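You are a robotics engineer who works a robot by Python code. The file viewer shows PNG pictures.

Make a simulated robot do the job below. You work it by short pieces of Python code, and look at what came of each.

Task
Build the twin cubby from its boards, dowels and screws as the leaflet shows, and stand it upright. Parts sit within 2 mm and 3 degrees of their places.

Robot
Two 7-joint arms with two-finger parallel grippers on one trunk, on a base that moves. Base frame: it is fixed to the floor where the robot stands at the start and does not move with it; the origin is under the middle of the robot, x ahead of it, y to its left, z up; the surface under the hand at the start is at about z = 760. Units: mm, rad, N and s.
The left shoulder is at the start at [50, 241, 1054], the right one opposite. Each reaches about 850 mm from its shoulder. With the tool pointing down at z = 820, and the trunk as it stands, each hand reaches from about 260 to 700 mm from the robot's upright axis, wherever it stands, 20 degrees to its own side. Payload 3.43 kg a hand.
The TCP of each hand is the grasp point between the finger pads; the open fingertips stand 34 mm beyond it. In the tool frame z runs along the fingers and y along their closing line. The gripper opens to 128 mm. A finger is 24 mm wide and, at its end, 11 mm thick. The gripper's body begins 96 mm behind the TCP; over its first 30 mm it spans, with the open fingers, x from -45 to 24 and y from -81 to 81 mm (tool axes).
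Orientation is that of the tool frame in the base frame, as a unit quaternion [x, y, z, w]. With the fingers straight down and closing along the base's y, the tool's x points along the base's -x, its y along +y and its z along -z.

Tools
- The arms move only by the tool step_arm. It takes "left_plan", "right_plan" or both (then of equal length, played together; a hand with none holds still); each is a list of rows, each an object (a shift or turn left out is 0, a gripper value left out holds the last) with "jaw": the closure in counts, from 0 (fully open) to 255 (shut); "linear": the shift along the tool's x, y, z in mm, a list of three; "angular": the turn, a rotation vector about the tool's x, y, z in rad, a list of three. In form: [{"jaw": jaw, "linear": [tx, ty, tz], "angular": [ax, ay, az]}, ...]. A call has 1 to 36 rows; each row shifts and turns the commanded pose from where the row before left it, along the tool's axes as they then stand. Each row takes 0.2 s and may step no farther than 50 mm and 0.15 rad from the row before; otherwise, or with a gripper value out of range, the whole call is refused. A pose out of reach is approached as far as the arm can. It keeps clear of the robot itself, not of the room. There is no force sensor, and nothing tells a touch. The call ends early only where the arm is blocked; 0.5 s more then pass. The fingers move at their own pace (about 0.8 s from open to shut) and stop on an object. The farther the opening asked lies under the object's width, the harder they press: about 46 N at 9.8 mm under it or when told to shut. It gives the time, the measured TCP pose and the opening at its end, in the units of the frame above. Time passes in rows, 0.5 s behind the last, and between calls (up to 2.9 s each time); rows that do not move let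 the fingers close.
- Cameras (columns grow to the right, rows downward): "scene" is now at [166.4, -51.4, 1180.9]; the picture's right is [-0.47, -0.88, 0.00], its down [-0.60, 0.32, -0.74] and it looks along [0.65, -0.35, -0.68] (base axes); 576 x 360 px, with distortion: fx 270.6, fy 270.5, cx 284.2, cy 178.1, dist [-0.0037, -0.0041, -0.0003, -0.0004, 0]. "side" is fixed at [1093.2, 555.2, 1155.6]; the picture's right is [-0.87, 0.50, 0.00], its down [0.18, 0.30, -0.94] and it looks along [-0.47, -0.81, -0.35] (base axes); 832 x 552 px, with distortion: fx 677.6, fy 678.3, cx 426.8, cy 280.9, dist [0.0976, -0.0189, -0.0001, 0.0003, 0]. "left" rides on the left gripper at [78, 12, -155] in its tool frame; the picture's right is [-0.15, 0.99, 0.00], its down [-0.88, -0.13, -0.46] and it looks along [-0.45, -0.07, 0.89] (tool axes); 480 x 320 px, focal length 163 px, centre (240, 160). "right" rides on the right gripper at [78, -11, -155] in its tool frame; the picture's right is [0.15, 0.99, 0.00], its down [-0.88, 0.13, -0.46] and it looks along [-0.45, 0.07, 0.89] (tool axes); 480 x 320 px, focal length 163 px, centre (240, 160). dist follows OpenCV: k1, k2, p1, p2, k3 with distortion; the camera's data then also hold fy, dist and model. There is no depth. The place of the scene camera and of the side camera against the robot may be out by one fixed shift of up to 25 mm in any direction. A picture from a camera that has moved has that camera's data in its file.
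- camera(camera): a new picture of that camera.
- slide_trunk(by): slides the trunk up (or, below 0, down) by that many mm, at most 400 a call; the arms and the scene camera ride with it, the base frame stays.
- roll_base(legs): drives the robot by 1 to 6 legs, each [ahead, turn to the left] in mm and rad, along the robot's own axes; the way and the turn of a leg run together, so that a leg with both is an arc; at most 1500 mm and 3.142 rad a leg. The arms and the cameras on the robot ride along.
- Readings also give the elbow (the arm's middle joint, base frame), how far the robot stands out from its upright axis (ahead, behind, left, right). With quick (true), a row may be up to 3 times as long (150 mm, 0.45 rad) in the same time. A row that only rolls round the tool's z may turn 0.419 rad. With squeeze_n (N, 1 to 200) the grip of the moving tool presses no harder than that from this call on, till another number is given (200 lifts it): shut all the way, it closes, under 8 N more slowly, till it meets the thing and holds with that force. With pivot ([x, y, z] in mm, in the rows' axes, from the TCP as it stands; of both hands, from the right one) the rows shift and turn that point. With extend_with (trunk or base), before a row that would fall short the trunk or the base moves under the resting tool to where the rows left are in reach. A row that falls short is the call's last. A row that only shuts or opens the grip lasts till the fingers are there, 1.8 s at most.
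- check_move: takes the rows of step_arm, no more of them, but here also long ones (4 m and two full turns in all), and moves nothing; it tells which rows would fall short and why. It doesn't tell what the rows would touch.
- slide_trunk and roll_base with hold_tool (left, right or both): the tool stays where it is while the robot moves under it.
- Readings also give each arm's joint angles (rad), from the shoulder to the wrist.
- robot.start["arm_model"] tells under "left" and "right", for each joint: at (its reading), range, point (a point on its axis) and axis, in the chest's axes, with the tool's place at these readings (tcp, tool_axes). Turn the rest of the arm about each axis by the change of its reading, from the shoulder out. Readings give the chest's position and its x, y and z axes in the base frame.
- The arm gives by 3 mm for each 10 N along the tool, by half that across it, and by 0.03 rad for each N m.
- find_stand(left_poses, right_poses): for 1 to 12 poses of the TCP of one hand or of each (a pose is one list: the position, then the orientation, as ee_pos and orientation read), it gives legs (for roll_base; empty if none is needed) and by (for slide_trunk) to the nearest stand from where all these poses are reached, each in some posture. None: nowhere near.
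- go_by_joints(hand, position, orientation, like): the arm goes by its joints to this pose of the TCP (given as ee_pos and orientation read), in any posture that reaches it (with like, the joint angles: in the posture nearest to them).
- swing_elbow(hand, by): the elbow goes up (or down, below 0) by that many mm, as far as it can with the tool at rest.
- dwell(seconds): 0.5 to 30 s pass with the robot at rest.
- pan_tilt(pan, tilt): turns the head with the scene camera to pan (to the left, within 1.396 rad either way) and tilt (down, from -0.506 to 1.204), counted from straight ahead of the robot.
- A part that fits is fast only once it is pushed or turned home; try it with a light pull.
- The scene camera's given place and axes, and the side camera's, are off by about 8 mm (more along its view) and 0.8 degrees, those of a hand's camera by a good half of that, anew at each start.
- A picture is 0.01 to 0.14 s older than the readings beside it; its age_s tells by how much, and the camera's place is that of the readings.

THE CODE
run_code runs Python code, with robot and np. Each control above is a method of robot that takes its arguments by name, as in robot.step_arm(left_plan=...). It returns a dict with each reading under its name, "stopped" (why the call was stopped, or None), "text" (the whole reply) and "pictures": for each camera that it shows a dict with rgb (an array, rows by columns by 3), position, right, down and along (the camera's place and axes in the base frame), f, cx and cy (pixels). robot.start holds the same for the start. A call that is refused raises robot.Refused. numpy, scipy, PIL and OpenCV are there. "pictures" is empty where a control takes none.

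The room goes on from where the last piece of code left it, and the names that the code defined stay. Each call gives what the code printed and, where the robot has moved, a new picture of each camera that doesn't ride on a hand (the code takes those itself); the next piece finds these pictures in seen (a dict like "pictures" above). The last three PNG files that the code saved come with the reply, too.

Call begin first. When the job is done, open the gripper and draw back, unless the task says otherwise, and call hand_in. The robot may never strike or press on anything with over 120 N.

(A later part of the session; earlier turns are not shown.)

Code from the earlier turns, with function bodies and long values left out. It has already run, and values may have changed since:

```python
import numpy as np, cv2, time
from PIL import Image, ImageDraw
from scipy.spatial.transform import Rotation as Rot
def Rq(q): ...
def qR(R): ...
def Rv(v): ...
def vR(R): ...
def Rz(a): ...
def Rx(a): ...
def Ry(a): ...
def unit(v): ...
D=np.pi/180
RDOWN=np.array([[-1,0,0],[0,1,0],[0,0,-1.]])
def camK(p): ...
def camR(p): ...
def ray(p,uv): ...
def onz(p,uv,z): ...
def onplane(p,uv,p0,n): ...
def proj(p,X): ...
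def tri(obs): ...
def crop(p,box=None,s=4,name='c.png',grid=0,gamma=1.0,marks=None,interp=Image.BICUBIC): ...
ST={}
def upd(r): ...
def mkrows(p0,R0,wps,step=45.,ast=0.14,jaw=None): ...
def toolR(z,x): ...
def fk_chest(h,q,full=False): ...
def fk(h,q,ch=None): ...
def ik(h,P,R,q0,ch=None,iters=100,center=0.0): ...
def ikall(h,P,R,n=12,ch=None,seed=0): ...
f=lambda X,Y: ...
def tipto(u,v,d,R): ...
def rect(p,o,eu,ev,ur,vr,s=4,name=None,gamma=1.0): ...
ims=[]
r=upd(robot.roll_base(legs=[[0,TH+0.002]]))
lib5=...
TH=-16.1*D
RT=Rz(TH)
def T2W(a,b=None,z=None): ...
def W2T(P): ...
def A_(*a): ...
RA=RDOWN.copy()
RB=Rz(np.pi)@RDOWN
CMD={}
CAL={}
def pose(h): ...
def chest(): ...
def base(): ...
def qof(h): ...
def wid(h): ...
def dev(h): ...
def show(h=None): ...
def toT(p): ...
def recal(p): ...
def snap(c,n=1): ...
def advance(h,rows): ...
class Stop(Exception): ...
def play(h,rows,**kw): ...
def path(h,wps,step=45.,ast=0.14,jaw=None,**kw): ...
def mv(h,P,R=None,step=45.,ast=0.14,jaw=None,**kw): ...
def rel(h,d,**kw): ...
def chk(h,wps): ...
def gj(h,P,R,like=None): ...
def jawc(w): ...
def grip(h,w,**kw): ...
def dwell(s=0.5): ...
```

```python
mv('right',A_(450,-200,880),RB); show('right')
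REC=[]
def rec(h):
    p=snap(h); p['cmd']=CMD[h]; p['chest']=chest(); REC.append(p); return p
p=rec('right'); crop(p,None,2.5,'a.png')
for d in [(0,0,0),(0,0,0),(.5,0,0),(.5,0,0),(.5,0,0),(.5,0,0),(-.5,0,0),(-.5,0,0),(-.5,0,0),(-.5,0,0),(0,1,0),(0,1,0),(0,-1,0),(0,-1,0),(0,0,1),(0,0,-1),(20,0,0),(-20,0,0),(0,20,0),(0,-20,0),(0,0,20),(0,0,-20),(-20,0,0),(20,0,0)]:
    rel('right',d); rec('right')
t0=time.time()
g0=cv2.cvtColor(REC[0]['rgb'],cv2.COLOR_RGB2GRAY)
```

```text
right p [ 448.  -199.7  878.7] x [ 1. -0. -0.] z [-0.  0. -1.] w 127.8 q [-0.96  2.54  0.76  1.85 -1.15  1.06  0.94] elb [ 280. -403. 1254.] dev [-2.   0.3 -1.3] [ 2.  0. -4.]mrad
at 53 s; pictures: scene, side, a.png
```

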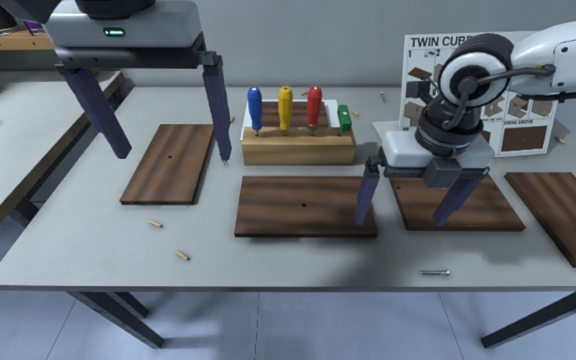

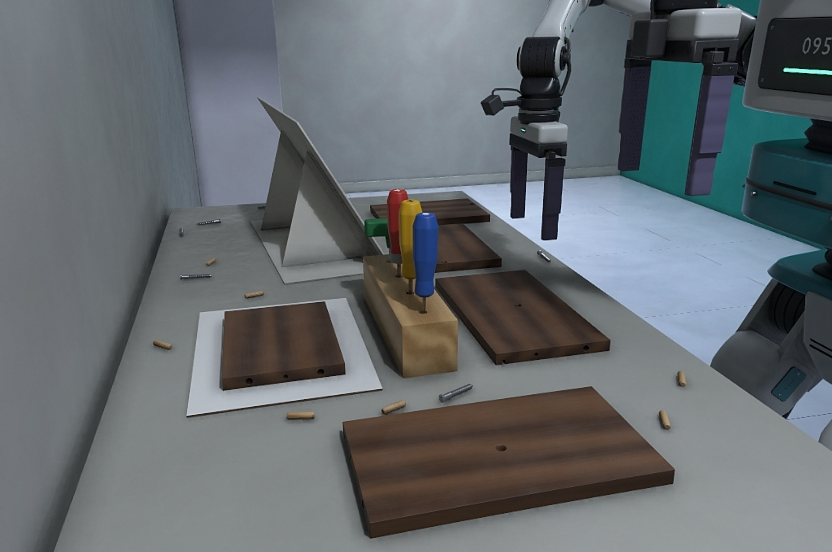

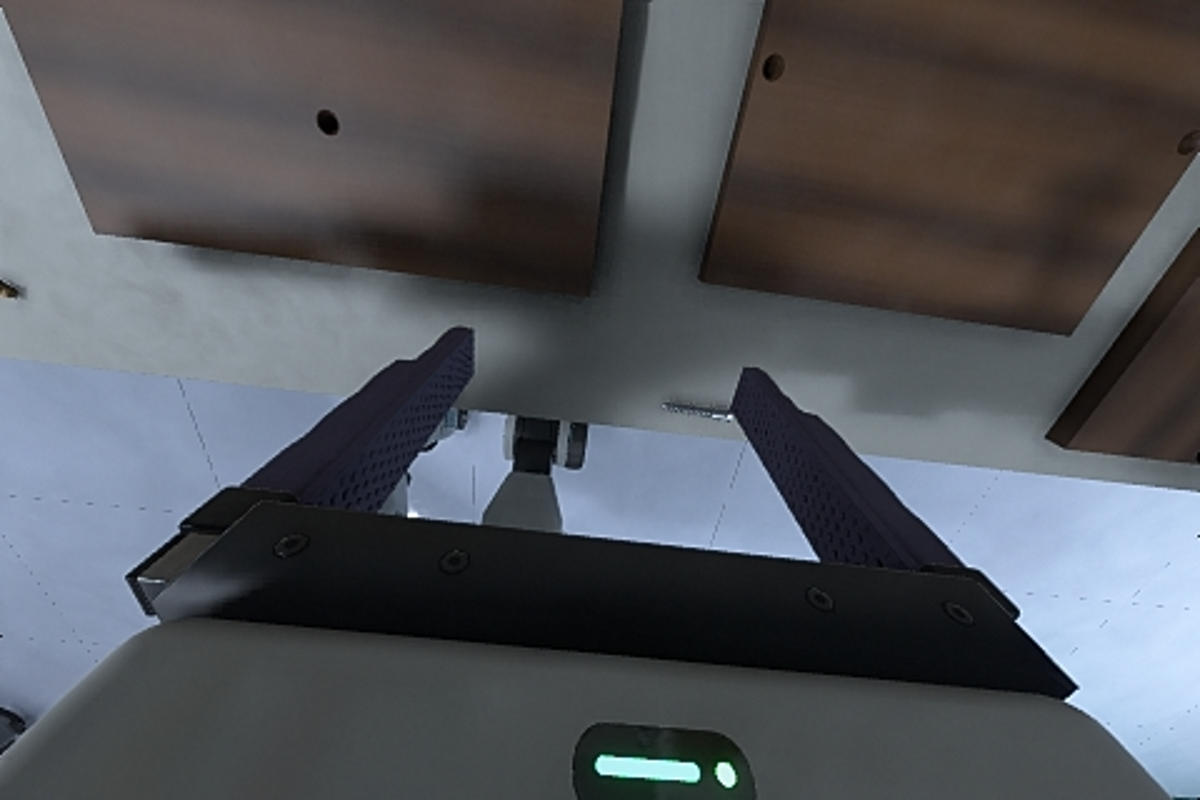

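```python
from scipy.optimize import least_squares
pts=np.array([(131,49),(309,27),(38,93),(280,112),(428,134),(280,164),(418,175),(235,118)],np.float32)
zs=[776,776,776,770,776,764,765,776]
X=np.array([onz(REC[0],u,z) for u,z in zip(pts,zs)])
P0=REC[0]
for p in REC:
    g=cv2.cvtColor(p['rgb'],cv2.COLOR_RGB2GRAY)
    init=proj(p,X).astype(np.float32)
    q,st,er=cv2.calcOpticalFlowPyrLK(g0,g,pts,init.copy(),winSize=(15,15),maxLevel=1,flags=cv2.OPTFLOW_USE_INITIAL_FLOW,criteria=(3,50,0.001))
    def res(x):
        c=dict(P0); c['position']=P0['position']+x[:3]
        return (proj(c,X)-q)[:7].ravel()
    s=least_squares(res,np.zeros(3),loss='soft_l1',f_scale=0.2)
    fkp,fkR=fk('right',p['q'],(A_(0,0,1113),np.eye(3))); fk0,fkR0=fk('right',P0['q'],(A_(0,0,1113),np.eye(3)))
    print('cmd',p['cmd'][0]-P0['cmd'][0],'img',s.x.round(2),'rms %.2f'%np.sqrt(np.mean(s.fun**2)),'read',(p['tcp'][0]-P0['tcp'][0]).round(1),'fk',(fkp-fk0).round(1),'rot',(1000*vR(fkR@fkR0.T)).round(0),'chest',p['chest'][0].round(1))
```

```text
cmd [0. 0. 0.] img [0. 0. 0.] rms 0.00 read [0. 0. 0.] fk [0. 0. 0.] rot [-0. -0. -0.] chest [   0.    -0.5 1112.5]
cmd [0. 0. 0.] img [0.27 0.1  0.21] rms 0.10 read [ 0.  -0.1  0.3] fk [-0.7 -0.3 -0.7] rot [1. 1. 2.] chest [   0.1   -0.4 1112.5]
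cmd [0. 0. 0.] img [ 0.44  0.01 -0.09] rms 0.28 read [-0.1 -0.1  0.4] fk [-1.  -0.6 -0.7] rot [-1.  2.  2.] chest [   0.1   -0.3 1112.5]
cmd [0.5 0.  0. ] img [1.2  0.02 1.13] rms 0.16 read [ 1.5 -1.2  0.1] fk [ 0.5 -0.4  0.8] rot [ 1.  1. -0.] chest [   0.1   -0.3 1112.5]
cmd [1. 0. 0.] img [1.17 0.05 1.43] rms 0.14 read [ 1.6 -1.1  0.2] fk [ 0.5 -0.4  0.8] rot [ 1.  1. -0.] chest [   0.1   -0.3 1112.5]
cmd [1.5 0.  0. ] img [3.13 0.72 1.37] rms 0.15 read [ 3.  -0.3  0.9] fk [1.9 0.6 0.8] rot [1. 2. 2.] chest [   0.1   -0.3 1112.5]
cmd [2. 0. 0.] img [4.23 0.68 1.26] rms 0.28 read [ 4.  -0.5  1.2] fk [4.  0.6 1.2] rot [ 3. -1.  1.] chest [   0.1   -0.4 1112.5]
cmd [1.5 0.  0. ] img [3.05 0.82 2.21] rms 0.21 read [3.1 0.5 1.5] fk [2.  1.2 2.1] rot [2. 1. 3.] chest [   0.1   -0.3 1112.5]
cmd [1. 0. 0.] img [3.16 0.64 1.96] rms 0.34 read [3.1 0.4 1.5] fk [2.  0.8 2.1] rot [3. 1. 1.] chest [   0.1   -0.3 1112.5]
cmd [0.5 0.  0. ] img [3.17 0.72 2.3 ] rms 0.20 read [3.2 0.4 1.6] fk [2.  0.8 2.1] rot [3. 1. 1.] chest [   0.1   -0.3 1112.5]
cmd [0. 0. 0.] img [ 2.02 -0.32  2.39] rms 0.13 read [ 1.4 -2.4  1.1] fk [ 1.6 -1.1  2. ] rot [ 1.  1. -1.] chest [   0.    -0.4 1112.5]
cmd [0. 1. 0.] img [1.94 0.56 2.61] rms 0.15 read [2.3 0.7 2.1] fk [2.  0.6 2.5] rot [ 2. -2.  1.] chest [   0.1   -0.3 1112.5]
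cmd [0. 2. 0.] img [2.14 1.72 2.29] rms 0.19 read [2.6 1.4 1.1] fk [1.1 1.6 1.6] rot [1. 2. 1.] chest [   0.1   -0.3 1112.5]
cmd [0. 1. 0.] img [2.21 0.78 2.  ] rms 0.25 read [ 2.6 -0.3  1.2] fk [1.2 0.8 1.7] rot [ 3.  2. -0.] chest [   0.1   -0.4 1112.5]
cmd [0. 0. 0.] img [ 1.99 -0.3   2.36] rms 0.11 read [ 1.7 -1.2  1.1] fk [ 1.8 -0.5  2. ] rot [ 2. -1.  0.] chest [   0.1   -0.4 1112.5]
cmd [0. 0. 1.] img [ 1.41 -0.43  3.12] rms 0.21 read [ 1.6 -0.2  2.3] fk [ 0.7 -1.3  2.7] rot [-1.  0.  1.] chest [   0.1   -0.3 1112.5]
cmd [0. 0. 0.] img [ 1.53 -0.41  1.75] rms 0.18 read [ 1.6 -0.1  0.4] fk [ 0.2 -0.7  1.1] rot [1. 2. 1.] chest [   0.1   -0.3 1112.5]
cmd [20.  0.  0.] img [21.11  1.14  2.07] rms 0.11 read [21.4  0.4  1. ] fk [19.9  0.5  2.1] rot [-0.  3.  1.] chest [  -0.4   -0.1 1111.6]
cmd [0. 0. 0.] img [1.2  1.04 1.6 ] rms 0.20 read [1.  1.  0.8] fk [0.2 0.8 2.1] rot [ 1. -1. -0.] chest [  -0.1   -0.1 1111.6]
cmd [ 0. 20.  0.] img [ 0.86 20.48  3.16] rms 3.61 read [ 0.3 19.6  2.3] fk [-0.3 20.5  3.5] rot [-0.  2.  1.] chest [  -0.3   -0.2 1111.6]
cmd [0. 0. 0.] img [0.85 0.9  1.65] rms 0.16 read [0.6 0.9 0.6] fk [ 0.4 -0.2  1.9] rot [ 2.  0. -1.] chest [  -0.1   -0.  1111.7]
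cmd [ 0.  0. 20.] img [ 0.73  0.84 22.93] rms 0.14 read [ 1.4 -0.4 21.6] fk [ 0.1  0.3 22.9] rot [ 2. -1.  1.] chest [  -0.1   -0.1 1111.7]
cmd [0. 0. 0.] img [3.17 0.77 2.37] rms 0.18 read [ 3.5 -0.6  2.3] fk [2.6 0.4 2.3] rot [1. 3. 0.] chest [  -0.4   -0.1 1111.7]
cmd [-20.   0.   0.] img [-16.67  -0.14   1.68] rms 1.18 read [-16.1   0.2  -0.8] fk [-17.7  -0.2   1.7] rot [ 1. -2.  0.] chest [  -0.1   -0.  1111.8]
cmd [0. 0. 0.] img [ 3.4  -0.09  1.27] rms 0.16 read [ 3.1 -0.4  0.1] fk [ 2.5 -0.7  0.6] rot [1. 6. 0.] chest [  -0.3   -0.1 1111.8]
at 53 s; pictures: none, as the robot has not moved
```

```python
def lookpose(target,dist,yaw,tilt_x=0,tilt_y=0):
    R=Rz(yaw)@RB@Ry(tilt_y)@Rx(tilt_x)
    P=np.array(target,float)-R[:,2]*dist-R[:,0]*60
    return P,R
def simpath(h,wps,q=None):
    q=qof(h) if q is None else q; p0,R0=CMD[h]; worst=(9,None); 
    for P,R in wps:
        w=vR(R0.T@R); n=max(1,int(np.ceil(max(np.linalg.norm(P-p0)/45,np.linalg.norm(w)/0.2))))
        for i in range(1,n+1):
            q,e,m,el=ik(h,p0+(P-p0)*i/n,R0@Rv(w*i/n),q,iters=22,center=0.15)
            if e>3: return False,q,-e
            if m<worst[0]: worst=(m,q)
        p0,R0=P,R
    return True,q,worst[0]
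mv('left',A_(380,330,1060),RA)
CALR=[]
views=[((540,-60,776),150,0,0,0),((540,-60,776),200,0.7,0,0),((520,-60,776),200,1.5,0,0),((520,-60,776),210,2.2,0,0),((540,-80,776),220,1.2,0.4,0),((540,-80,776),220,0.5,0,0.5),((540,-100,776),250,0,0,0.6),((540,-150,776),220,-0.6,0,0.2),((500,-200,776),200,-1.2,0,0),((520,-280,776),150,-0.5,0,0),((520,-280,776),200,0,-0.45,0),((540,-200,776),280,0,0,0),((560,-300,776),130,0.3,0.3,0.3)]
for v in views:
    P,R=lookpose(*v)
    t=chk('right',[(P,R)])
    if 'every row' not in t: print('skip',v,t); continue
    mv('right',P,R,ast=0.14); p=snap('right',2); p['cmd']=CMD['right']; CALR.append(p); show('right')
def sheet(ps,name,cols=4,s=1):
    ims=[p['rgb'] if isinstance(p,dict) else p for p in ps]
    while len(ims)%cols: ims.append(np.zeros_like(ims[0]))
    I=Image.fromarray(np.vstack([np.hstack(ims[i:i+cols]) for i in range(0,len(ims),cols)]))
    if s!=1: I=I.resize((int(I.width*s),int(I.height*s)),Image.LANCZOS)
    I.save(name)
sheet(CALR,'a.png',4,0.75)
```

```text
skip ((540, -60, 776), 150, 0, 0, 0) right hand would fall short: row 2, 3, 4 (row 2: joint 1, 2 at its end (1 is at the shoulder); short by 21.0 mm and 0.0 rad; another posture of the arm reaches the last pose; with extend_with the robot looks for a place from which the rows are in reach)
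skip ((540, -60, 776), 200, 0.7, 0, 0) right hand would fall short: row 3, 4, 5 (row 3: joint 1, 2 at its end (1 is at the shoulder); short by 11.0 mm and 0.052 rad; another posture of the arm reaches the last pose; with extend_with the robot looks for a place from which the rows are in reach)
skip ((520, -60, 776), 200, 1.5, 0, 0) right hand would fall short: row 6, 7, 8, 9, 10, 11 (row 6: joint 1, 2 at its end (1 is at the shoulder); short by 5.0 mm and 0.035 rad; another posture of the arm reaches the last pose; with extend_with the robot looks for a place from which the rows are in reach)
skip ((520, -60, 776), 210, 2.2, 0, 0) right hand would fall short: row 7, 8, 9, 10, 11, 12, 13, 14, 15, 16 (row 7: joint 1, 2 at its end (1 is at the shoulder); short by 10.0 mm and 0.122 rad; another posture of the arm reaches the last pose; with extend_with the robot looks for a place from which the rows are in reach)
skip ((540, -80, 776), 220, 1.2, 0.4, 0) right hand would fall short: row 4, 5, 6, 7, 8, 9 (row 4: joint 1, 2 at its end (1 is at the shoulder); short by 10.0 mm and 0.07 rad; no clear posture reaches the last pose from here; it does with the base 100.0 mm ahead and 0.0 to the left; it does with the tool turned by [0.052, -0.506, -0.14] rad about the base axes; with extend_with the robot looks for a place from which the rows are in reach)
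right p [ 400.1 -153.7  940.5] x [0.77 0.42 0.48] z [ 0.43  0.23 -0.88] w 127.8 q [-0.73  2.26  0.81  2.42 -1.73  0.86  1.03] elb [ 205. -471. 1258.] dev [-1.1  2.1  0.2] [-3. -5.  1.]mrad
skip ((540, -100, 776), 250, 0, 0, 0.6) right hand would fall short: row 2, 3, 4 (row 2: joint 4 at its end (1 is at the shoulder); short by 5.0 mm and 0.035 rad; the last pose is in reach with the trunk moved by -50.0 mm; with extend_with the robot looks for a place from which the rows are in reach)
skip ((540, -150, 776), 220, -0.6, 0, 0.2) right hand would fall short: row 7, 8, 9 (row 7: joint 1, 2 at its end (1 is at the shoulder); short by 7.0 mm and 0.087 rad; another posture of the arm reaches the last pose; with extend_with the robot looks for a place from which the rows are in reach)
skip ((500, -200, 776), 200, -1.2, 0, 0) right hand would fall short: row 13 (row 13: joint 1, 2 at its end (1 is at the shoulder); short by 4.0 mm and 0.052 rad; another posture of the arm reaches the last pose; with extend_with the robot looks for a place from which the rows are in reach)
right p [ 467.7 -250.6  926.3] x [ 0.88 -0.48 -0.01] z [-0.01  0.   -1.  ] w 127.8 q [-0.87  2.43  0.76  1.75 -1.08  1.22  1.24] elb [ 248. -432. 1260.] dev [0.4 0.6 0.3] [ 5.  8. -3.]mrad
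skip ((520, -280, 776), 200, 0, -0.45, 0) right hand would fall short: row 4, 5 (row 4: joint 1, 2 at its end (1 is at the shoulder); short by 11.0 mm and 0.105 rad; another posture of the arm reaches the last pose; with extend_with the robot looks for a place from which the rows are in reach)
right p [ 479.1 -199.  1055.4] x [1. 0. 0.] z [ 0.  0. -1.] w 127.8 q [-0.78  2.57  0.99  1.54 -0.93  1.52  0.76] elb [ 251. -394. 1294.] dev [-0.9  1.  -0.6] [ 2. -2.  0.]mrad
right p [ 479.3 -364.8  876.8] x [0.91 0.28 0.3 ] z [ 0.18  0.37 -0.91] w 127.8 q [-0.9   1.93  0.66  1.67 -1.02  1.   -0.16] elb [ 159. -526. 1174.] dev [-2.3 -0.3 -0.1] [ 2. -1. -1.]mrad
at 62 s; pictures: scene, side, a.png
```

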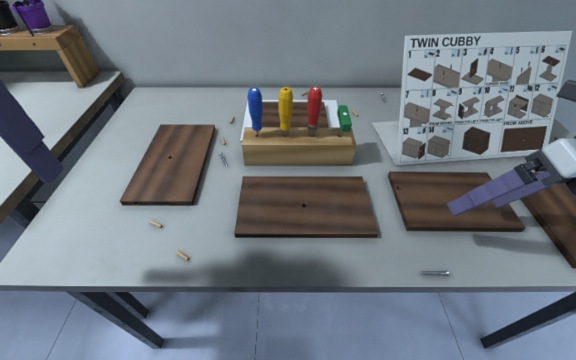

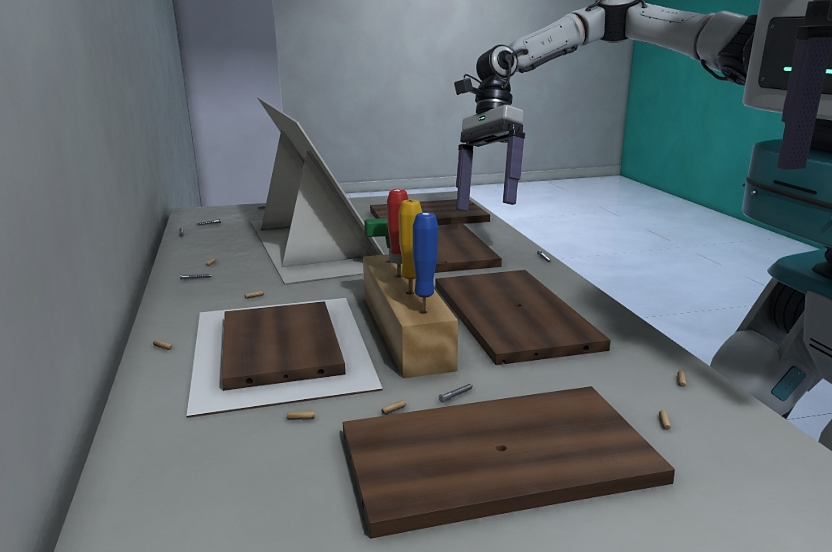

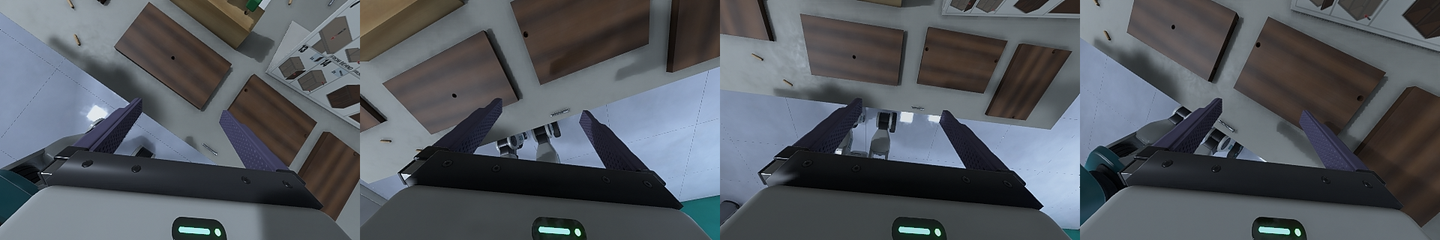

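```python
mv('right',A_(420,-330,1030),RB)
gj('right',A_(420,-330,1030),RB,like=[1.9,0.9,-1.8,1.8,-1.25,1.56,0.9]); show('right')
def collect(h,views,out):
    for v in views:
        P,R=lookpose(*v)
        t=chk(h,[(P,R)])
        if 'every row' not in t: print('skip',v,t[:150]); continue
        mv(h,P,R,ast=0.14); p=snap(h,2); p['cmd']=CMD[h]; out.append(p); show(h)
collect('right',views[:5]+[((540,-150,776),220,-0.6,0,0.2),((500,-200,776),200,-1.2,0,0),((500,-200,776),200,-1.7,0,0),((520,-280,776),200,0,-0.45,0),((520,-100,776),200,0,0,-0.3),((590,-100,776),130,0,0,0.45)],CALR)
sheet(CALR[4:],'a.png',4,0.75)
```

```text
right p [ 420.  -330.3 1028.8] x [ 1. -0.  0.] z [ 0.  0. -1.] w 127.8 q [ 2.08  1.11 -1.72  1.81 -1.27  1.82  0.73] elb [ 188. -509. 1189.] dev [-0.  -0.3 -1.2] [ 2. -2. -4.]mrad
right p [479.9 -60.3 923.2] x [ 1. -0. -0.] z [-0. -0. -1.] w 127.8 q [ 1.83  0.34 -1.77  1.53 -1.32  1.48  1.16] elb [ 342. -327. 1183.] dev [-0.1 -0.3 -2.8] [-3.  4. -4.]mrad
right p [495.  -95.9 975.9] x [0.76 0.65 0.  ] z [ 0.  0. -1.] w 127.8 q [ 1.86  0.42 -1.67  1.48 -1.31  1.61  0.35] elb [ 332. -349. 1192.] dev [ 0.9  2.8 -0.1] [ 3. -1.  4.]mrad
right p [ 514.7 -118.   975. ] x [0.07 1.   0.  ] z [-0.  0. -1.] w 127.8 q [ 1.81  0.45 -1.62  1.41 -1.36  1.66 -0.53] elb [ 334. -354. 1180.] dev [-1.   1.9 -1. ] [4. 5. 4.]mrad
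right p [ 553.7 -107.1  987.7] x [-0.59  0.81  0.  ] z [-0.  0. -1.] w 127.8 q [ 1.81  0.32 -1.6   1.15 -1.38  1.7  -1.35] elb [ 343. -317. 1179.] dev [-1.6  1.4  1.7] [ 1.  4. -0.]mrad
skip ((540, -80, 776), 220, 1.2, 0.4, 0) right hand would fall short: row 6, 7, 8 (row 6: the arm is stretched; short by 5.0 mm and 0.052 rad; no clear posture reaches the last pose from here
right p [455.6 -92.6 980.5] x [ 0.81 -0.55  0.2 ] z [ 0.16 -0.12 -0.98] w 127.8 q [ 1.99  0.42 -1.76  1.77 -1.39  1.56  1.91] elb [ 319. -352. 1227.] dev [ 0.2 -0.5  0.8] [-3. -1. -2.]mrad
right p [ 477.3 -144.6  975.6] x [ 0.36 -0.93 -0.  ] z [ 0.  0. -1.] w 127.8 q [ 1.94  0.58 -1.77  1.63 -1.26  1.56  2.23] elb [ 307. -396. 1208.] dev [-0.9 -0.5 -0.4] [ 2. -1. -6.]mrad
right p [ 509.3 -141.7  975.7] x [-0.13 -0.99  0.  ] z [-0.01  0.   -1.  ] w 127.8 q [ 1.97  0.49 -1.84  1.46 -1.21  1.54  2.63] elb [ 313. -367. 1217.] dev [ 1.5 -1.2 -0.3] [ 1.  7. -6.]mrad
right p [ 460.3 -190.7  956.2] x [1.   0.01 0.  ] z [ 0.   -0.43 -0.9 ] w 127.8 q [ 1.98  0.43 -1.92  1.67 -1.4   1.78  1.14] elb [ 321. -352. 1222.] dev [0.3 2.3 0.1] [ 2. -1.  6.]mrad
right p [520.1 -97.  985.4] x [ 0.96  0.   -0.29] z [-0.29  0.   -0.96] w 127.8 q [ 1.82  0.19 -1.73  0.91 -1.11  1.86  0.75] elb [ 351. -277. 1188.] dev [-1.7  3.   0.6] [ 3. -2.  3.]mrad
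right p [ 480.6 -100.8  865.2] x [ 0.9  -0.    0.44] z [ 0.44  0.   -0.9 ] w 127.8 q [ 1.84  0.53 -1.98  2.03 -1.96  1.21  1.61] elb [ 321. -379. 1177.] dev [ 1.2 -0.8 -1.8] [ 3. -2. -0.]mrad
at 88 s; pictures: scene, side, a.png
```

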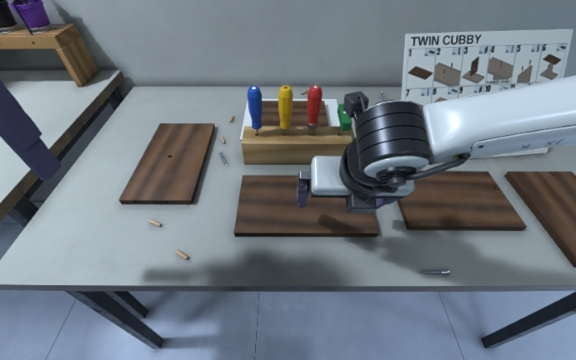

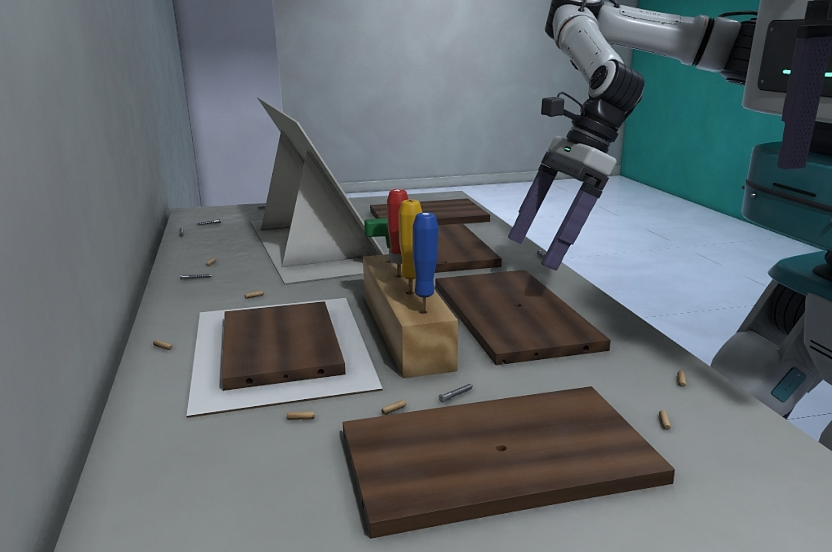

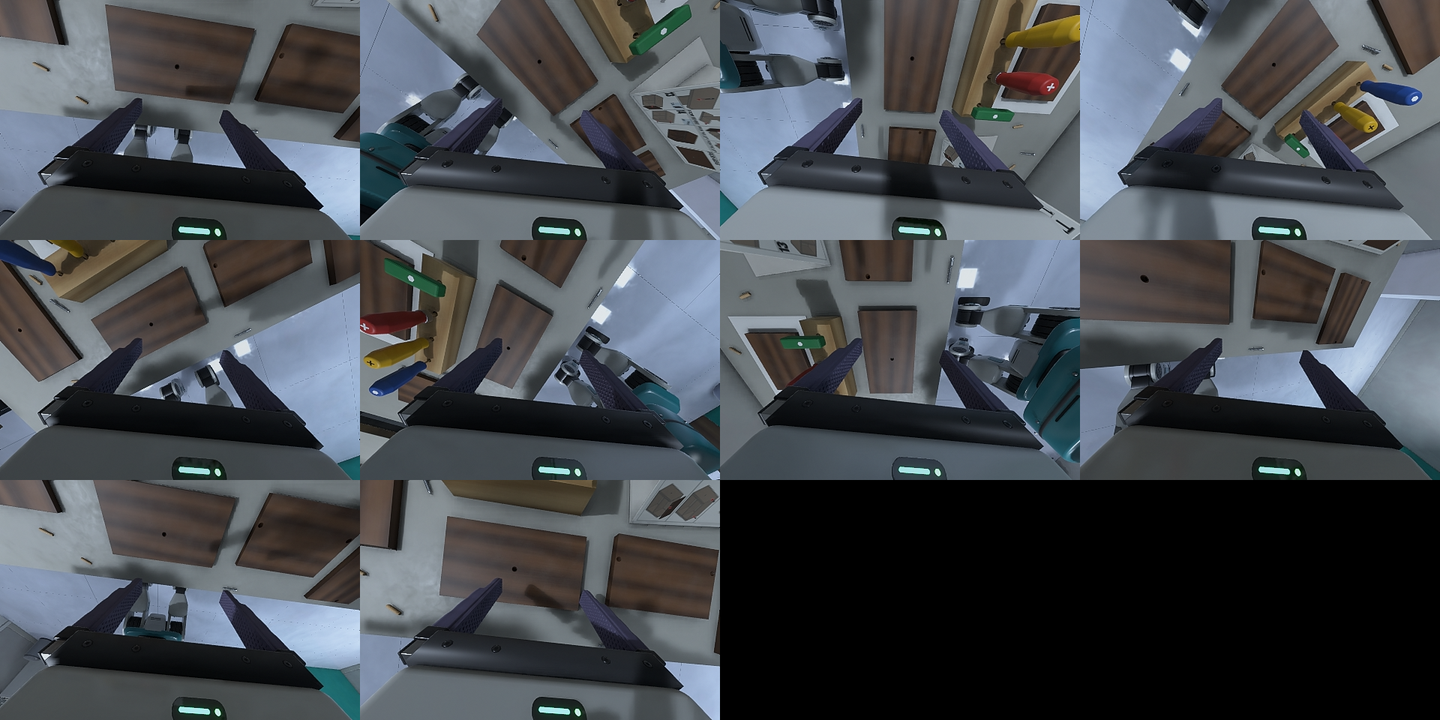

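```python
mv('right',A_(400,-330,1000),RB)
mv('left',A_(430,230,1000),Rz(-np.pi/2)@RB); show('left')
CALL=[]
viewsL=[((560,60,776),200,-1.5,0,0),((520,40,776),210,-2.2,0,0),((540,0,776),200,-0.7,0,0),((540,0,776),150,0,0,0),((560,120,776),150,0,0,0.3),((600,200,776),220,0,0,0.3),((560,130,776),220,0.6,0,0.2),((520,130,776),200,1.2,0,0),((520,130,776),200,1.7,0,0),((540,230,776),200,0,0.45,0),((560,100,776),200,0,0,-0.3),((590,60,776),130,0,0,0.45),((560,100,776),200,-0.5,-0.3,0.3),((640,280,776),140,0,0,0.2),((560,150,776),280,0,0,0.1)]
collect('left',viewsL,CALL)
sheet(CALL,'a.png',4,0.75)
```

```text
left p [429.7 228.4 999.8] x [-0.   -1.   -0.01] z [-0.    0.01 -1.  ] w 127.8 q [ 2.34  0.76 -2.17  1.84 -1.06  1.43 -0.7 ] elb [ 223.  445. 1267.] dev [-0.3 -1.6 -0.2] [5. 4. 0.]mrad
left p [557.1 120.3 976.9] x [ 0.07 -1.   -0.  ] z [-0.  0. -1.] w 127.8 q [ 2.05  0.26 -2.1   1.16 -0.99  1.44 -0.78] elb [ 323.  306. 1241.] dev [1.3 0.5 0.9] [ 3.  0. -2.]mrad
left p [556.   89.4 986.4] x [-0.59 -0.81 -0.  ] z [ 0. -0. -1.] w 127.8 q [ 2.01  0.21 -1.99  1.11 -1.05  1.5  -1.41] elb [ 331.  286. 1235.] dev [0.7 0.9 0.4] [-0. -3.  1.]mrad
left p [495.7  37.5 976.9] x [ 0.77 -0.64  0.01] z [ 0. -0. -1.] w 127.8 q [ 2.2   0.11 -2.19  1.36 -0.81  1.28  0.22] elb [ 307.  262. 1287.] dev [ 1.6 -1.1  0.9] [-5. -3.  3.]mrad
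left p [481.4  -0.9 925.9] x [ 1. -0. -0.] z [-0.    0.01 -1.  ] w 127.8 q [ 2.13 -0.   -2.23  1.36 -0.82  1.17  1.  ] elb [ 317.  226. 1268.] dev [ 1.4 -0.9 -0.1] [ 6.  1. -2.]mrad
left p [459.2 119.  899.3] x [ 0.96 -0.    0.29] z [ 0.29 -0.   -0.96] w 127.8 q [ 2.22  0.43 -2.28  2.   -1.48  0.94  1.43] elb [ 287.  357. 1276.] dev [ 0.9 -1.  -2.3] [-4.  1. -2.]mrad
left p [479.3 201.6 967.9] x [ 0.96 -0.    0.29] z [ 0.29 -0.   -0.96] w 127.8 q [ 2.31  0.72 -2.22  1.96 -1.37  1.14  1.08] elb [ 234.  434. 1269.] dev [ 1.6  1.6 -0.5] [-2.  4. -1.]mrad
left p [474.8  72.4 978.9] x [0.81 0.56 0.2 ] z [ 0.16  0.11 -0.98] w 127.8 q [ 2.26  0.22 -2.12  1.64 -1.1   1.27  1.77] elb [ 294.  294. 1297.] dev [-0.6  0.3 -0.8] [0. 4. 4.]mrad
left p [497.7  74.2 976.2] x [0.36 0.93 0.  ] z [ 0.  0. -1.] w 127.8 q [ 2.18  0.23 -2.15  1.42 -0.9   1.31  2.11] elb [ 309.  298. 1276.] dev [-0.5  0.2  0.2] [-0. -0.  1.]mrad
left p [526.4  69.  975.4] x [-0.13  0.99 -0.  ] z [-0.01 -0.   -1.  ] w 127.8 q [ 2.15  0.14 -2.22  1.25 -0.82  1.33  2.51] elb [ 315.  273. 1272.] dev [-1.3 -1.5 -0.6] [-1.  6.  5.]mrad
left p [479.5 143.1 955.9] x [ 1. -0. -0.] z [ 0.    0.43 -0.9 ] w 127.8 q [ 2.12  0.17 -2.15  1.48 -1.18  1.61  1.06] elb [ 316.  282. 1258.] dev [-0.5  0.1 -0.2] [-6.  0. -3.]mrad
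left p [561.6  99.4 985.2] x [ 0.95 -0.   -0.3 ] z [-0.3   0.   -0.95] w 127.8 q [ 1.81 -0.09 -1.99  0.34 -0.96  1.93  0.42] elb [ 350.  197. 1176.] dev [-0.2 -0.6  0.4] [ 1.  2. -3.]mrad
left p [480.1  58.4 866.1] x [ 0.9  -0.    0.44] z [ 0.44 -0.   -0.9 ] w 127.8 q [ 2.08  0.24 -2.23  1.94 -1.78  0.95  1.74] elb [ 320.  301. 1249.] dev [ 0.7 -1.6 -0.9] [-1. -0. -1.]mrad
left p [492.3 205.7 940.2] x [ 0.84 -0.46  0.29] z [ 0.1  -0.4  -0.91] w 127.8 q [ 2.01  0.94 -2.03  1.74 -1.06  1.1   0.09] elb [ 232.  484. 1189.] dev [ 3.8 -0.7 -0.6] [-4.  3. -3.]mrad
left p [555.6 279.3 902.7] x [0.98 0.   0.2 ] z [ 0.2  -0.   -0.98] w 127.8 q [ 2.02  0.75 -2.17  1.56 -1.36  1.15  0.7 ] elb [ 265.  442. 1208.] dev [ 2.2 -0.7  1.4] [-2. -1.  0.]mrad
left p [ 471.9  148.6 1049. ] x [0.99 0.   0.1 ] z [ 0.1   0.   -0.99] w 127.8 q [ 2.28  0.53 -1.98  1.64 -1.06  1.48  0.96] elb [ 264.  385. 1283.] dev [-0.4 -1.4  0.4] [ 2. -1.  2.]mrad
at 117 s; pictures: scene, side, a.png
```

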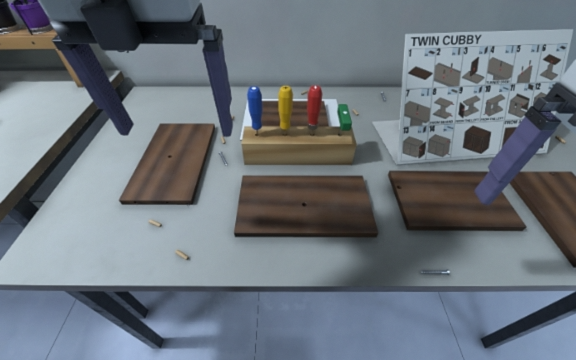

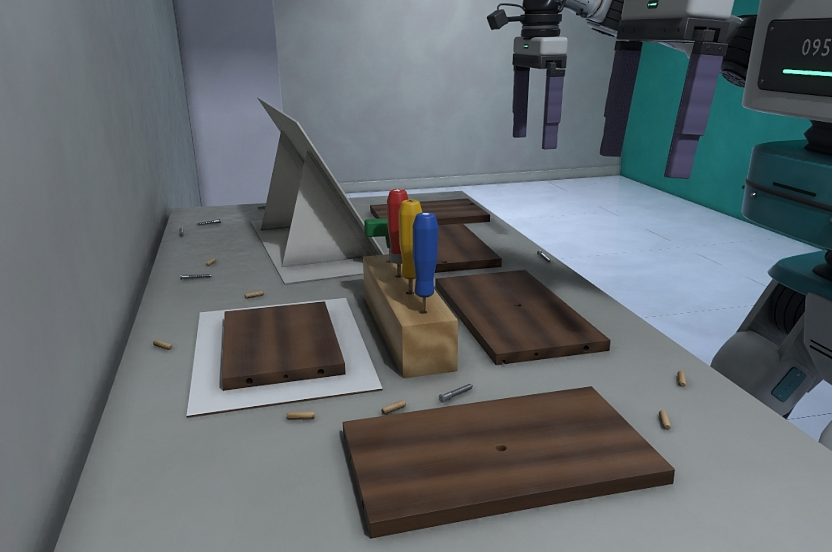

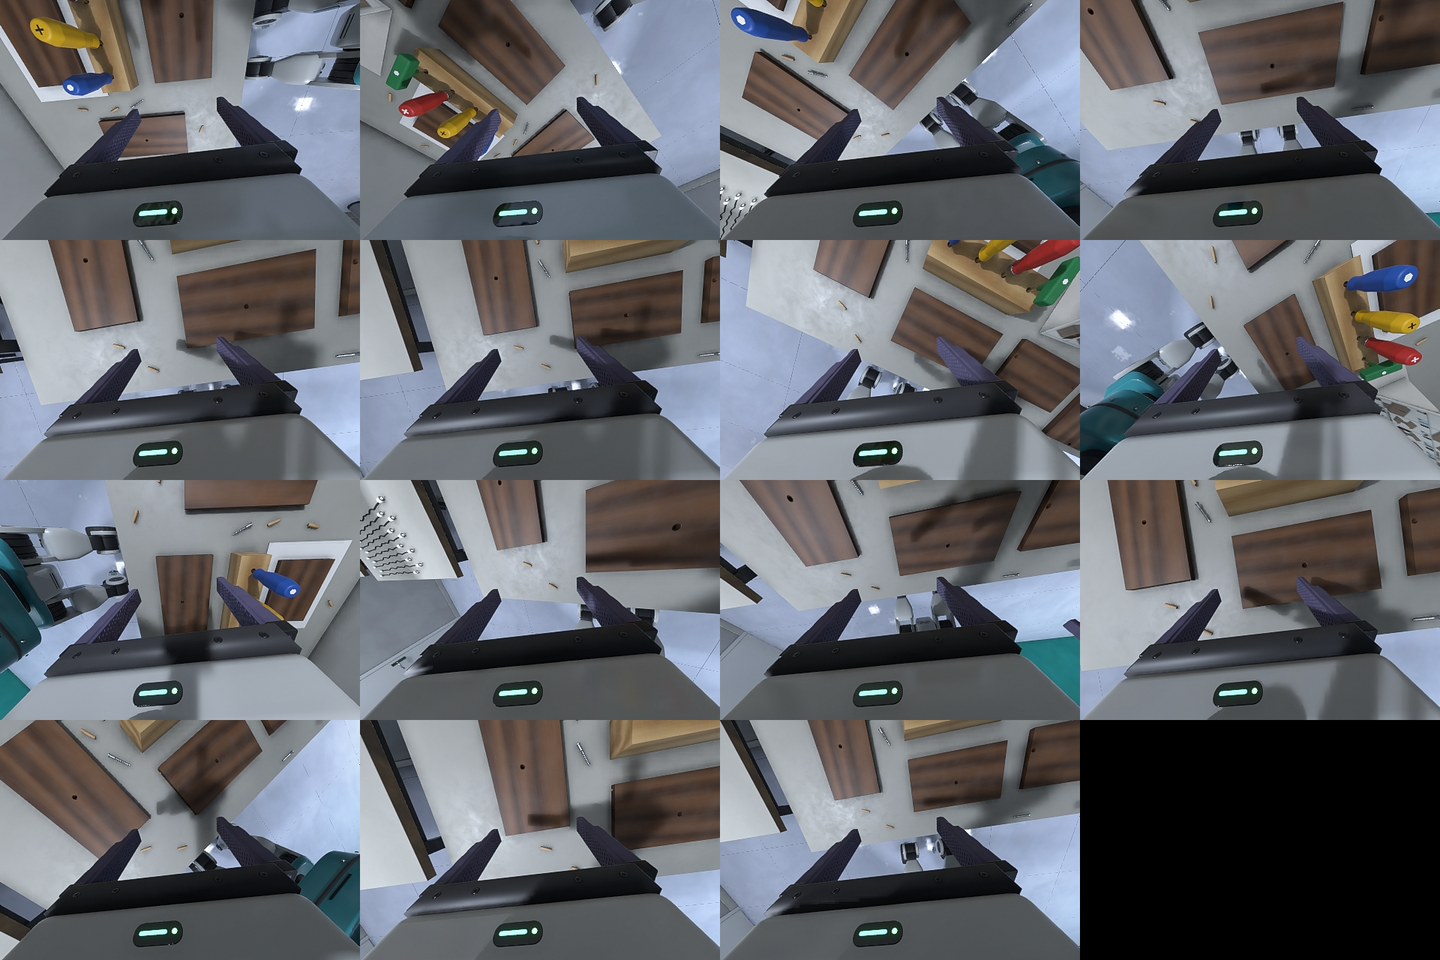

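```python
lib6 = r'''
from scipy.optimize import least_squares
from scipy import ndimage as ndi
import itertools
def fproj(p,X):
    Xc=(np.asarray(X,float)-p['position'])@np.c_[p['right'],p['down'],p['along']]
    z=np.maximum(Xc[...,2],1e-3); x=Xc[...,0]/z; y=Xc[...,1]/z
    if 'dist' in p:
        d=p['dist']; r2=x*x+y*y; r2c=np.minimum(r2,3.5); k=1+d[0]*r2c+d[1]*r2c*r2c
        x,y=x*k+2*d[2]*x*y+d[3]*(r2+2*x*x), y*k+d[2]*(r2+2*y*y)+2*d[3]*x*y
    return np.stack([p['f']*x+p['cx'],p.get('fy',p['f'])*y+p['cy']],-1)
def depth(p,X): return (np.asarray(X,float)-p['position'])@p['along']
def boxpts(lo,hi): return np.array(list(itertools.product(*zip(lo,hi))),float)
def gmask(p,grow=3):
    H,W=p['rgb'].shape[:2]; m=np.zeros((H,W),np.uint8)
    if 'tcp' not in p: return m>0
    P,R=p['tcp']; w=p['w']/2
    bx=[((-13,w-1,-100),(13,w+20,2)),((-13,w-1,0),(13,w+13,35)),((-13,-w-20,-100),(13,-w+1,2)),((-13,-w-13,0),(13,-w+1,35)),((-45,-88,-135),(25,88,-94))]
    for lo,hi in bx:
        uv=fproj(p,P+boxpts(lo,hi)@R.T)
        cv2.fillConvexPoly(m,cv2.convexHull(np.clip(uv,-3000,3000).astype(np.int32)),1)
    m[265:]=1
    return cv2.dilate(m,np.ones((2*grow+1,2*grow+1),np.uint8))>0
def boxedges(p,c,R,half,sp=4.,only=None,margin=4):
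    """visible edges -> normalised local points, directions, silhouette flag, outward dirs"""
    cl=R.T@(p['position']-c); out=[]
    for ax in range(3):
        i,j=[k for k in range(3) if k!=ax]
        for si in(-1,1):
            for sj in(-1,1):
                vi=cl[i]*si>half[i]; vj=cl[j]*sj>half[j]
                if not(vi or vj): continue
                if only is not None and not only(ax,{i:si,j:sj},vi!=vj): continue
                n=max(1,int((2*half[ax]-2*margin)/sp)); t=(np.linspace(-1,1,n) if n>1 else np.zeros(1))*max(0,1-margin/half[ax])
                L=np.zeros((n,3)); L[:,ax]=t; L[:,i]=si; L[:,j]=sj
                d=np.zeros((n,3)); d[:,ax]=1
                out.append((L,d,np.full(n,vi!=vj)))
    if not out: return np.zeros((0,3)),np.zeros((0,3)),np.zeros(0,bool)
    return tuple(np.concatenate(x) for x in zip(*out))
def occluded(p,X,boxes,eps=0.7):
    o=p['position']; occ=np.zeros(len(X),bool)
    for c,R,half in boxes:
        ol=R.T@(o-c); dl=(X-o)@R; dl[np.abs(dl)<1e-9]=1e-9; h=np.array(half)-eps
        t1=(-h-ol)/dl; t2=(h-ol)/dl
        tn=np.minimum(t1,t2).max(1); tf=np.maximum(t1,t2).min(1)
        occ|=(tn<tf)&(tn<1)&(tf>0)
    return occ
def fimg(p):
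    if 'fim' not in p: p['fim']=cv2.GaussianBlur(p['rgb'].astype(np.float32),(0,0),0.6)
    return p['fim']
def search(p,X,Xd,rng=3.,thr=4.,mask=True,sig=None,feat=None):
    uv=fproj(p,X); t=fproj(p,X+Xd*0.5)-uv; t/=np.linalg.norm(t,axis=1,keepdims=True)+1e-9; n=np.c_[-t[:,1],t[:,0]]
    H,W=p['rgb'].shape[:2]
    ok=(depth(p,X)>15)&(uv[:,0]>3)&(uv[:,0]<W-4)&(uv[:,1]>3)&(uv[:,1]<H-4)
    if mask:
        if 'gm' not in p: p['gm']=gmask(p)
        ok&=~p['gm'][np.clip(uv[:,1].round().astype(int),0,H-1),np.clip(uv[:,0].round().astype(int),0,W-1)]
    uv=np.where(ok[:,None],uv,10.)
    s=np.arange(-rng-1,rng+1.01,0.25); im=fimg(p) if feat is None else feat; prof=0
    for o in(-1,0,1):
        G=(uv[:,None]+s[None,:,None]*n[:,None]+o*t[:,None]).astype(np.float32)
        prof=prof+cv2.remap(im,G[...,0],G[...,1],cv2.INTER_CUBIC,borderMode=cv2.BORDER_REPLICATE)/3
    if prof.ndim==2: prof=prof[...,None]
    g=np.linalg.norm(prof[:,4:]-prof[:,:-4],axis=2)/np.sqrt(prof.shape[2]); sc=s[2:-2]
    loc=np.zeros_like(g,bool); loc[:,1:-1]=(g[:,1:-1]>=g[:,:-2])&(g[:,1:-1]>g[:,2:])
    w=g*loc*np.exp(-.5*(sc/(sig or rng*0.7))**2); k=np.clip(w.argmax(1),1,len(sc)-2); ii=np.arange(len(k))
    a,b,c=g[ii,k-1],g[ii,k],g[ii,k+1]; off=sc[k]+0.25*np.clip(0.5*(a-c)/(a-2*b+c-1e-9),-1,1)
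    ok&=(b>thr)&(w.max(1)>0)
    return ok,uv+off[:,None]*n,n,b
def drawbox(I,p,c,R,half,box,s,col=(0,255,0)):
    d=ImageDraw.Draw(I); L,_,_=boxedges(p,c,R,np.array(half,float),3.,margin=0)
    X=c+(L*half)@R.T; X=X[depth(p,X)>10]
    for u in fproj(p,X):
        d.point([(u[0]-box[0]+.5)*s,(u[1]-box[1]+.5)*s],fill=col); d.point([(u[0]-box[0]+.5)*s+1,(u[1]-box[1]+.5)*s],fill=col)
def overlay(p,boxes=(),box=None,s=3,name='a.png',marks=None,gamma=0.8,grid=0):
    if box is None: box=(0,0,p['rgb'].shape[1],p['rgb'].shape[0])
    box=tuple(int(round(b)) for b in box)
    I=crop(p,box,s,None,grid=grid,gamma=gamma,marks=None if marks is None else fproj(p,np.array(marks,float).reshape(-1,3)))
    for c,R,half in boxes: drawbox(I,p,c,R,half,box,s)
    if name: I.save(name)
    return I
'''
open('lib6.py','w').write(lib6); exec(lib6)
mv('left',A_(400,330,1050),RB)
SIDE0=snap('side',6); SC0=snap('scene',6)
init=dict(B1=[(627,102),(626,-179),(472,-181),(468,100)],B2=[(840,368),(839,210),(548,203),(548,362)],S1=[(648,-251),(645,-487),(487,-484),(489,-246)],S2=[(644,-533),(644,-690),(409,-690),(409,-531)])
for k,v in init.items(): print(k,np.mean(v,0))
# tool-frame nominal extrinsics
NOM={}
for h,ps in (('right',CALR),('left',CALL)):
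    ts=[];Rs=[]
    for p in ps:
        P,R=p['tcp']; ts.append(R.T@(p['raw']['position']-P)); Rs.append(R.T@camR(p['raw']))
    ts=np.array(ts); Rm=Rot.from_matrix(Rs).mean().as_matrix()
    NOM[h]=(ts.mean(0),Rm); print(h,ts.mean(0),ts.std(0),np.array([vR(Rm.T@r) for r in Rs]).std(0)*1000)
bx=[(A_(548,-40,768),Rz(np.pi/2),(142,80,8)),(A_(694,286,768),Rz(0),(144,80,8)),(A_(567,-367,768),Rz(np.pi/2),(118,80,8)),(A_(526,-611,768),Rz(0),(118,80,8))]
overlay(CALR[2],bx,s=2.5,name='a.png'); overlay(CALL[-1],bx,s=2.5,name='b.png')
```

```text
B1 [548.25 -39.5 ]
B2 [693.75 285.75]
S1 [ 567.25 -367.  ]
S2 [ 526.5 -611. ]
right [  76.94  -11.81 -154.88] [0.55 1.07 0.69] [1.08 1.1  1.36]
left [  77.66   11.32 -155.44] [0.83 0.69 0.71] [1.41 0.93 1.25]
at 119 s; pictures: scene, side, a.png, b.png
```

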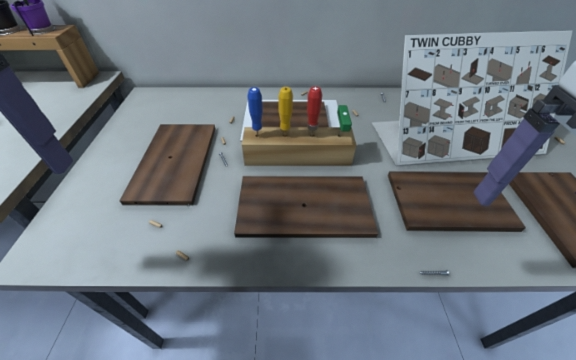

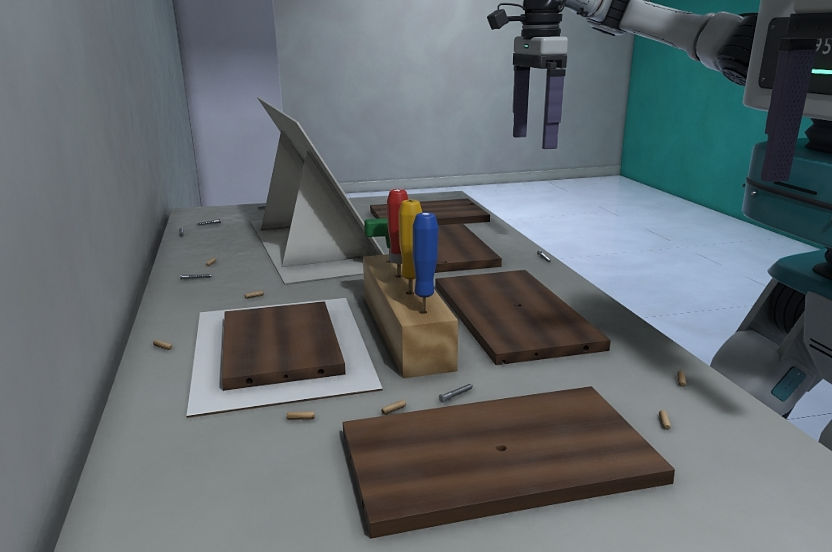

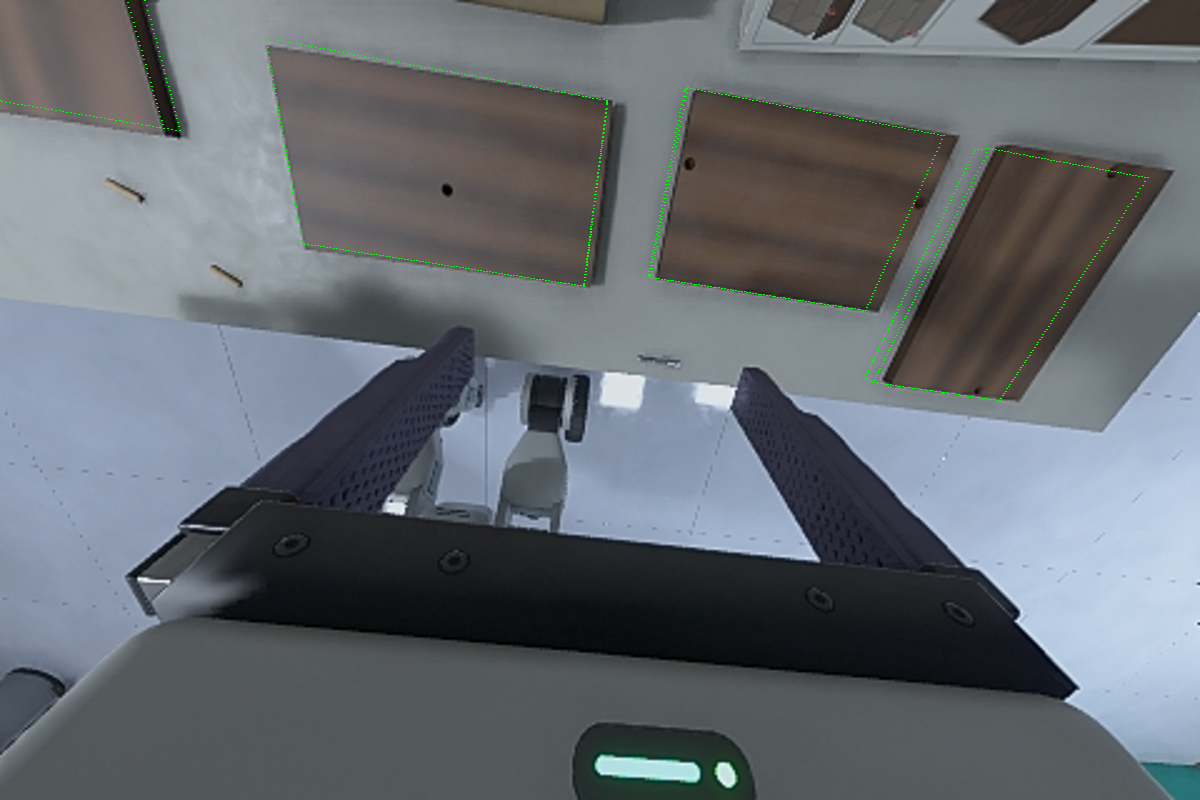

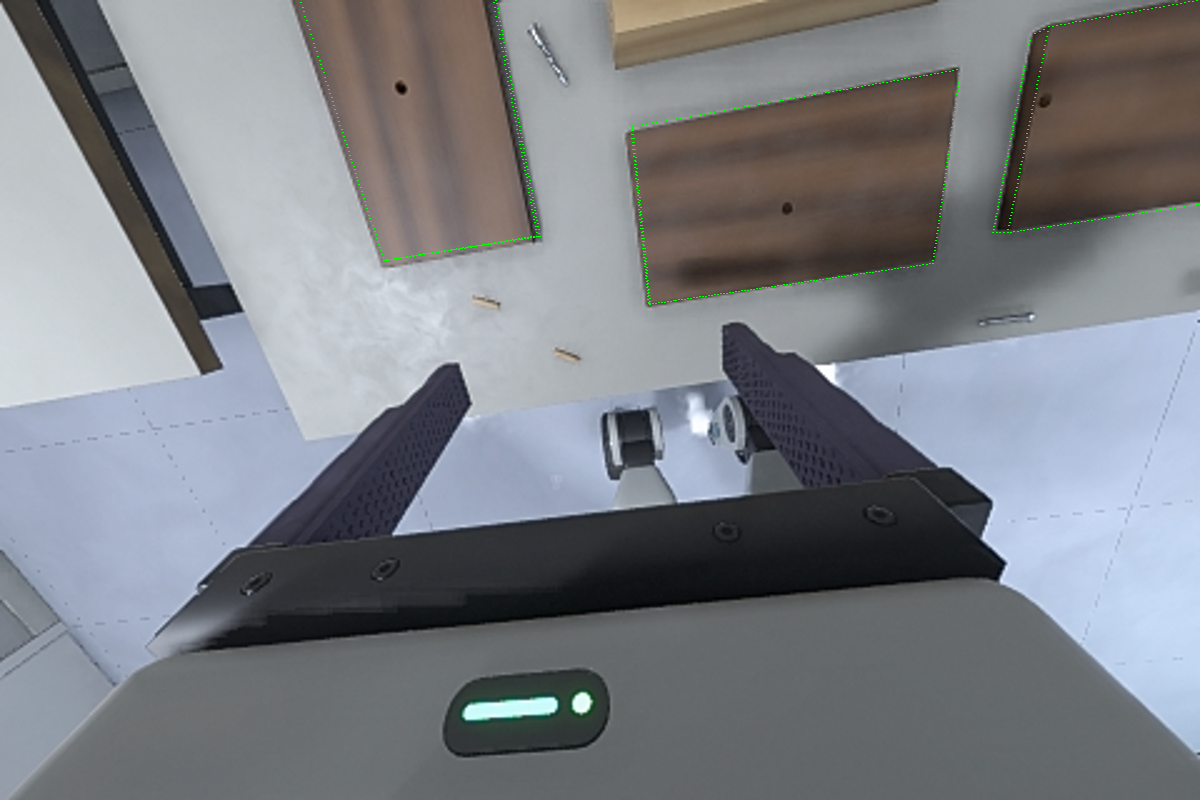

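```python
P0=REC[0]; E=[]
for p in REC[:19]+REC[20:23]:
    g=cv2.cvtColor(p['rgb'],cv2.COLOR_RGB2GRAY)
    q,st,er=cv2.calcOpticalFlowPyrLK(g0,g,pts,proj(p,X).astype(np.float32),winSize=(15,15),maxLevel=1,flags=cv2.OPTFLOW_USE_INITIAL_FLOW,criteria=(3,50,0.001))
    c1=p
    P,R=p['tcp']; Pa,Ra=P0['tcp']
    c2=dict(p); c2['position']=P+R@Ra.T@(P0['position']-Pa); c2['right'],c2['down'],c2['along']=(R@Ra.T@camR(P0)).T
    fp,fR=fk('right',p['q'],p['chest']); f0,fR0=fk('right',P0['q'],P0['chest'])
    c3=dict(p); c3['position']=fp+fR@fR0.T@(P0['position']-f0); c3['right'],c3['down'],c3['along']=(fR@fR0.T@camR(P0)).T
    E.append([(proj(c,X)-q)[:7] for c in (c1,c2,c3)])
E=np.array(E); print(E.std(0).mean((1,2)))
print([ (REC[i]['position']-REC[0]['position']).round(1).tolist() for i in range(10)])
print(robot.camera(camera='right')['pictures']['right']['right'].tolist())
```

```text
[0.53 0.39 0.41]
[[0.0, 0.0, 0.0], [-0.2, -0.2, 0.3], [-0.2, -0.2, 0.3], [1.5, -1.3, -0.1], [1.6, -1.2, 0.0], [3.6, -0.3, 0.5], [5.5, -0.7, -1.2], [4.7, 0.4, 0.0], [4.7, 0.3, -0.1], [4.8, 0.2, 0.0]]
[-0.13, -0.9915, 0.0002]
at 119 s; pictures: none, as the robot has not moved
```

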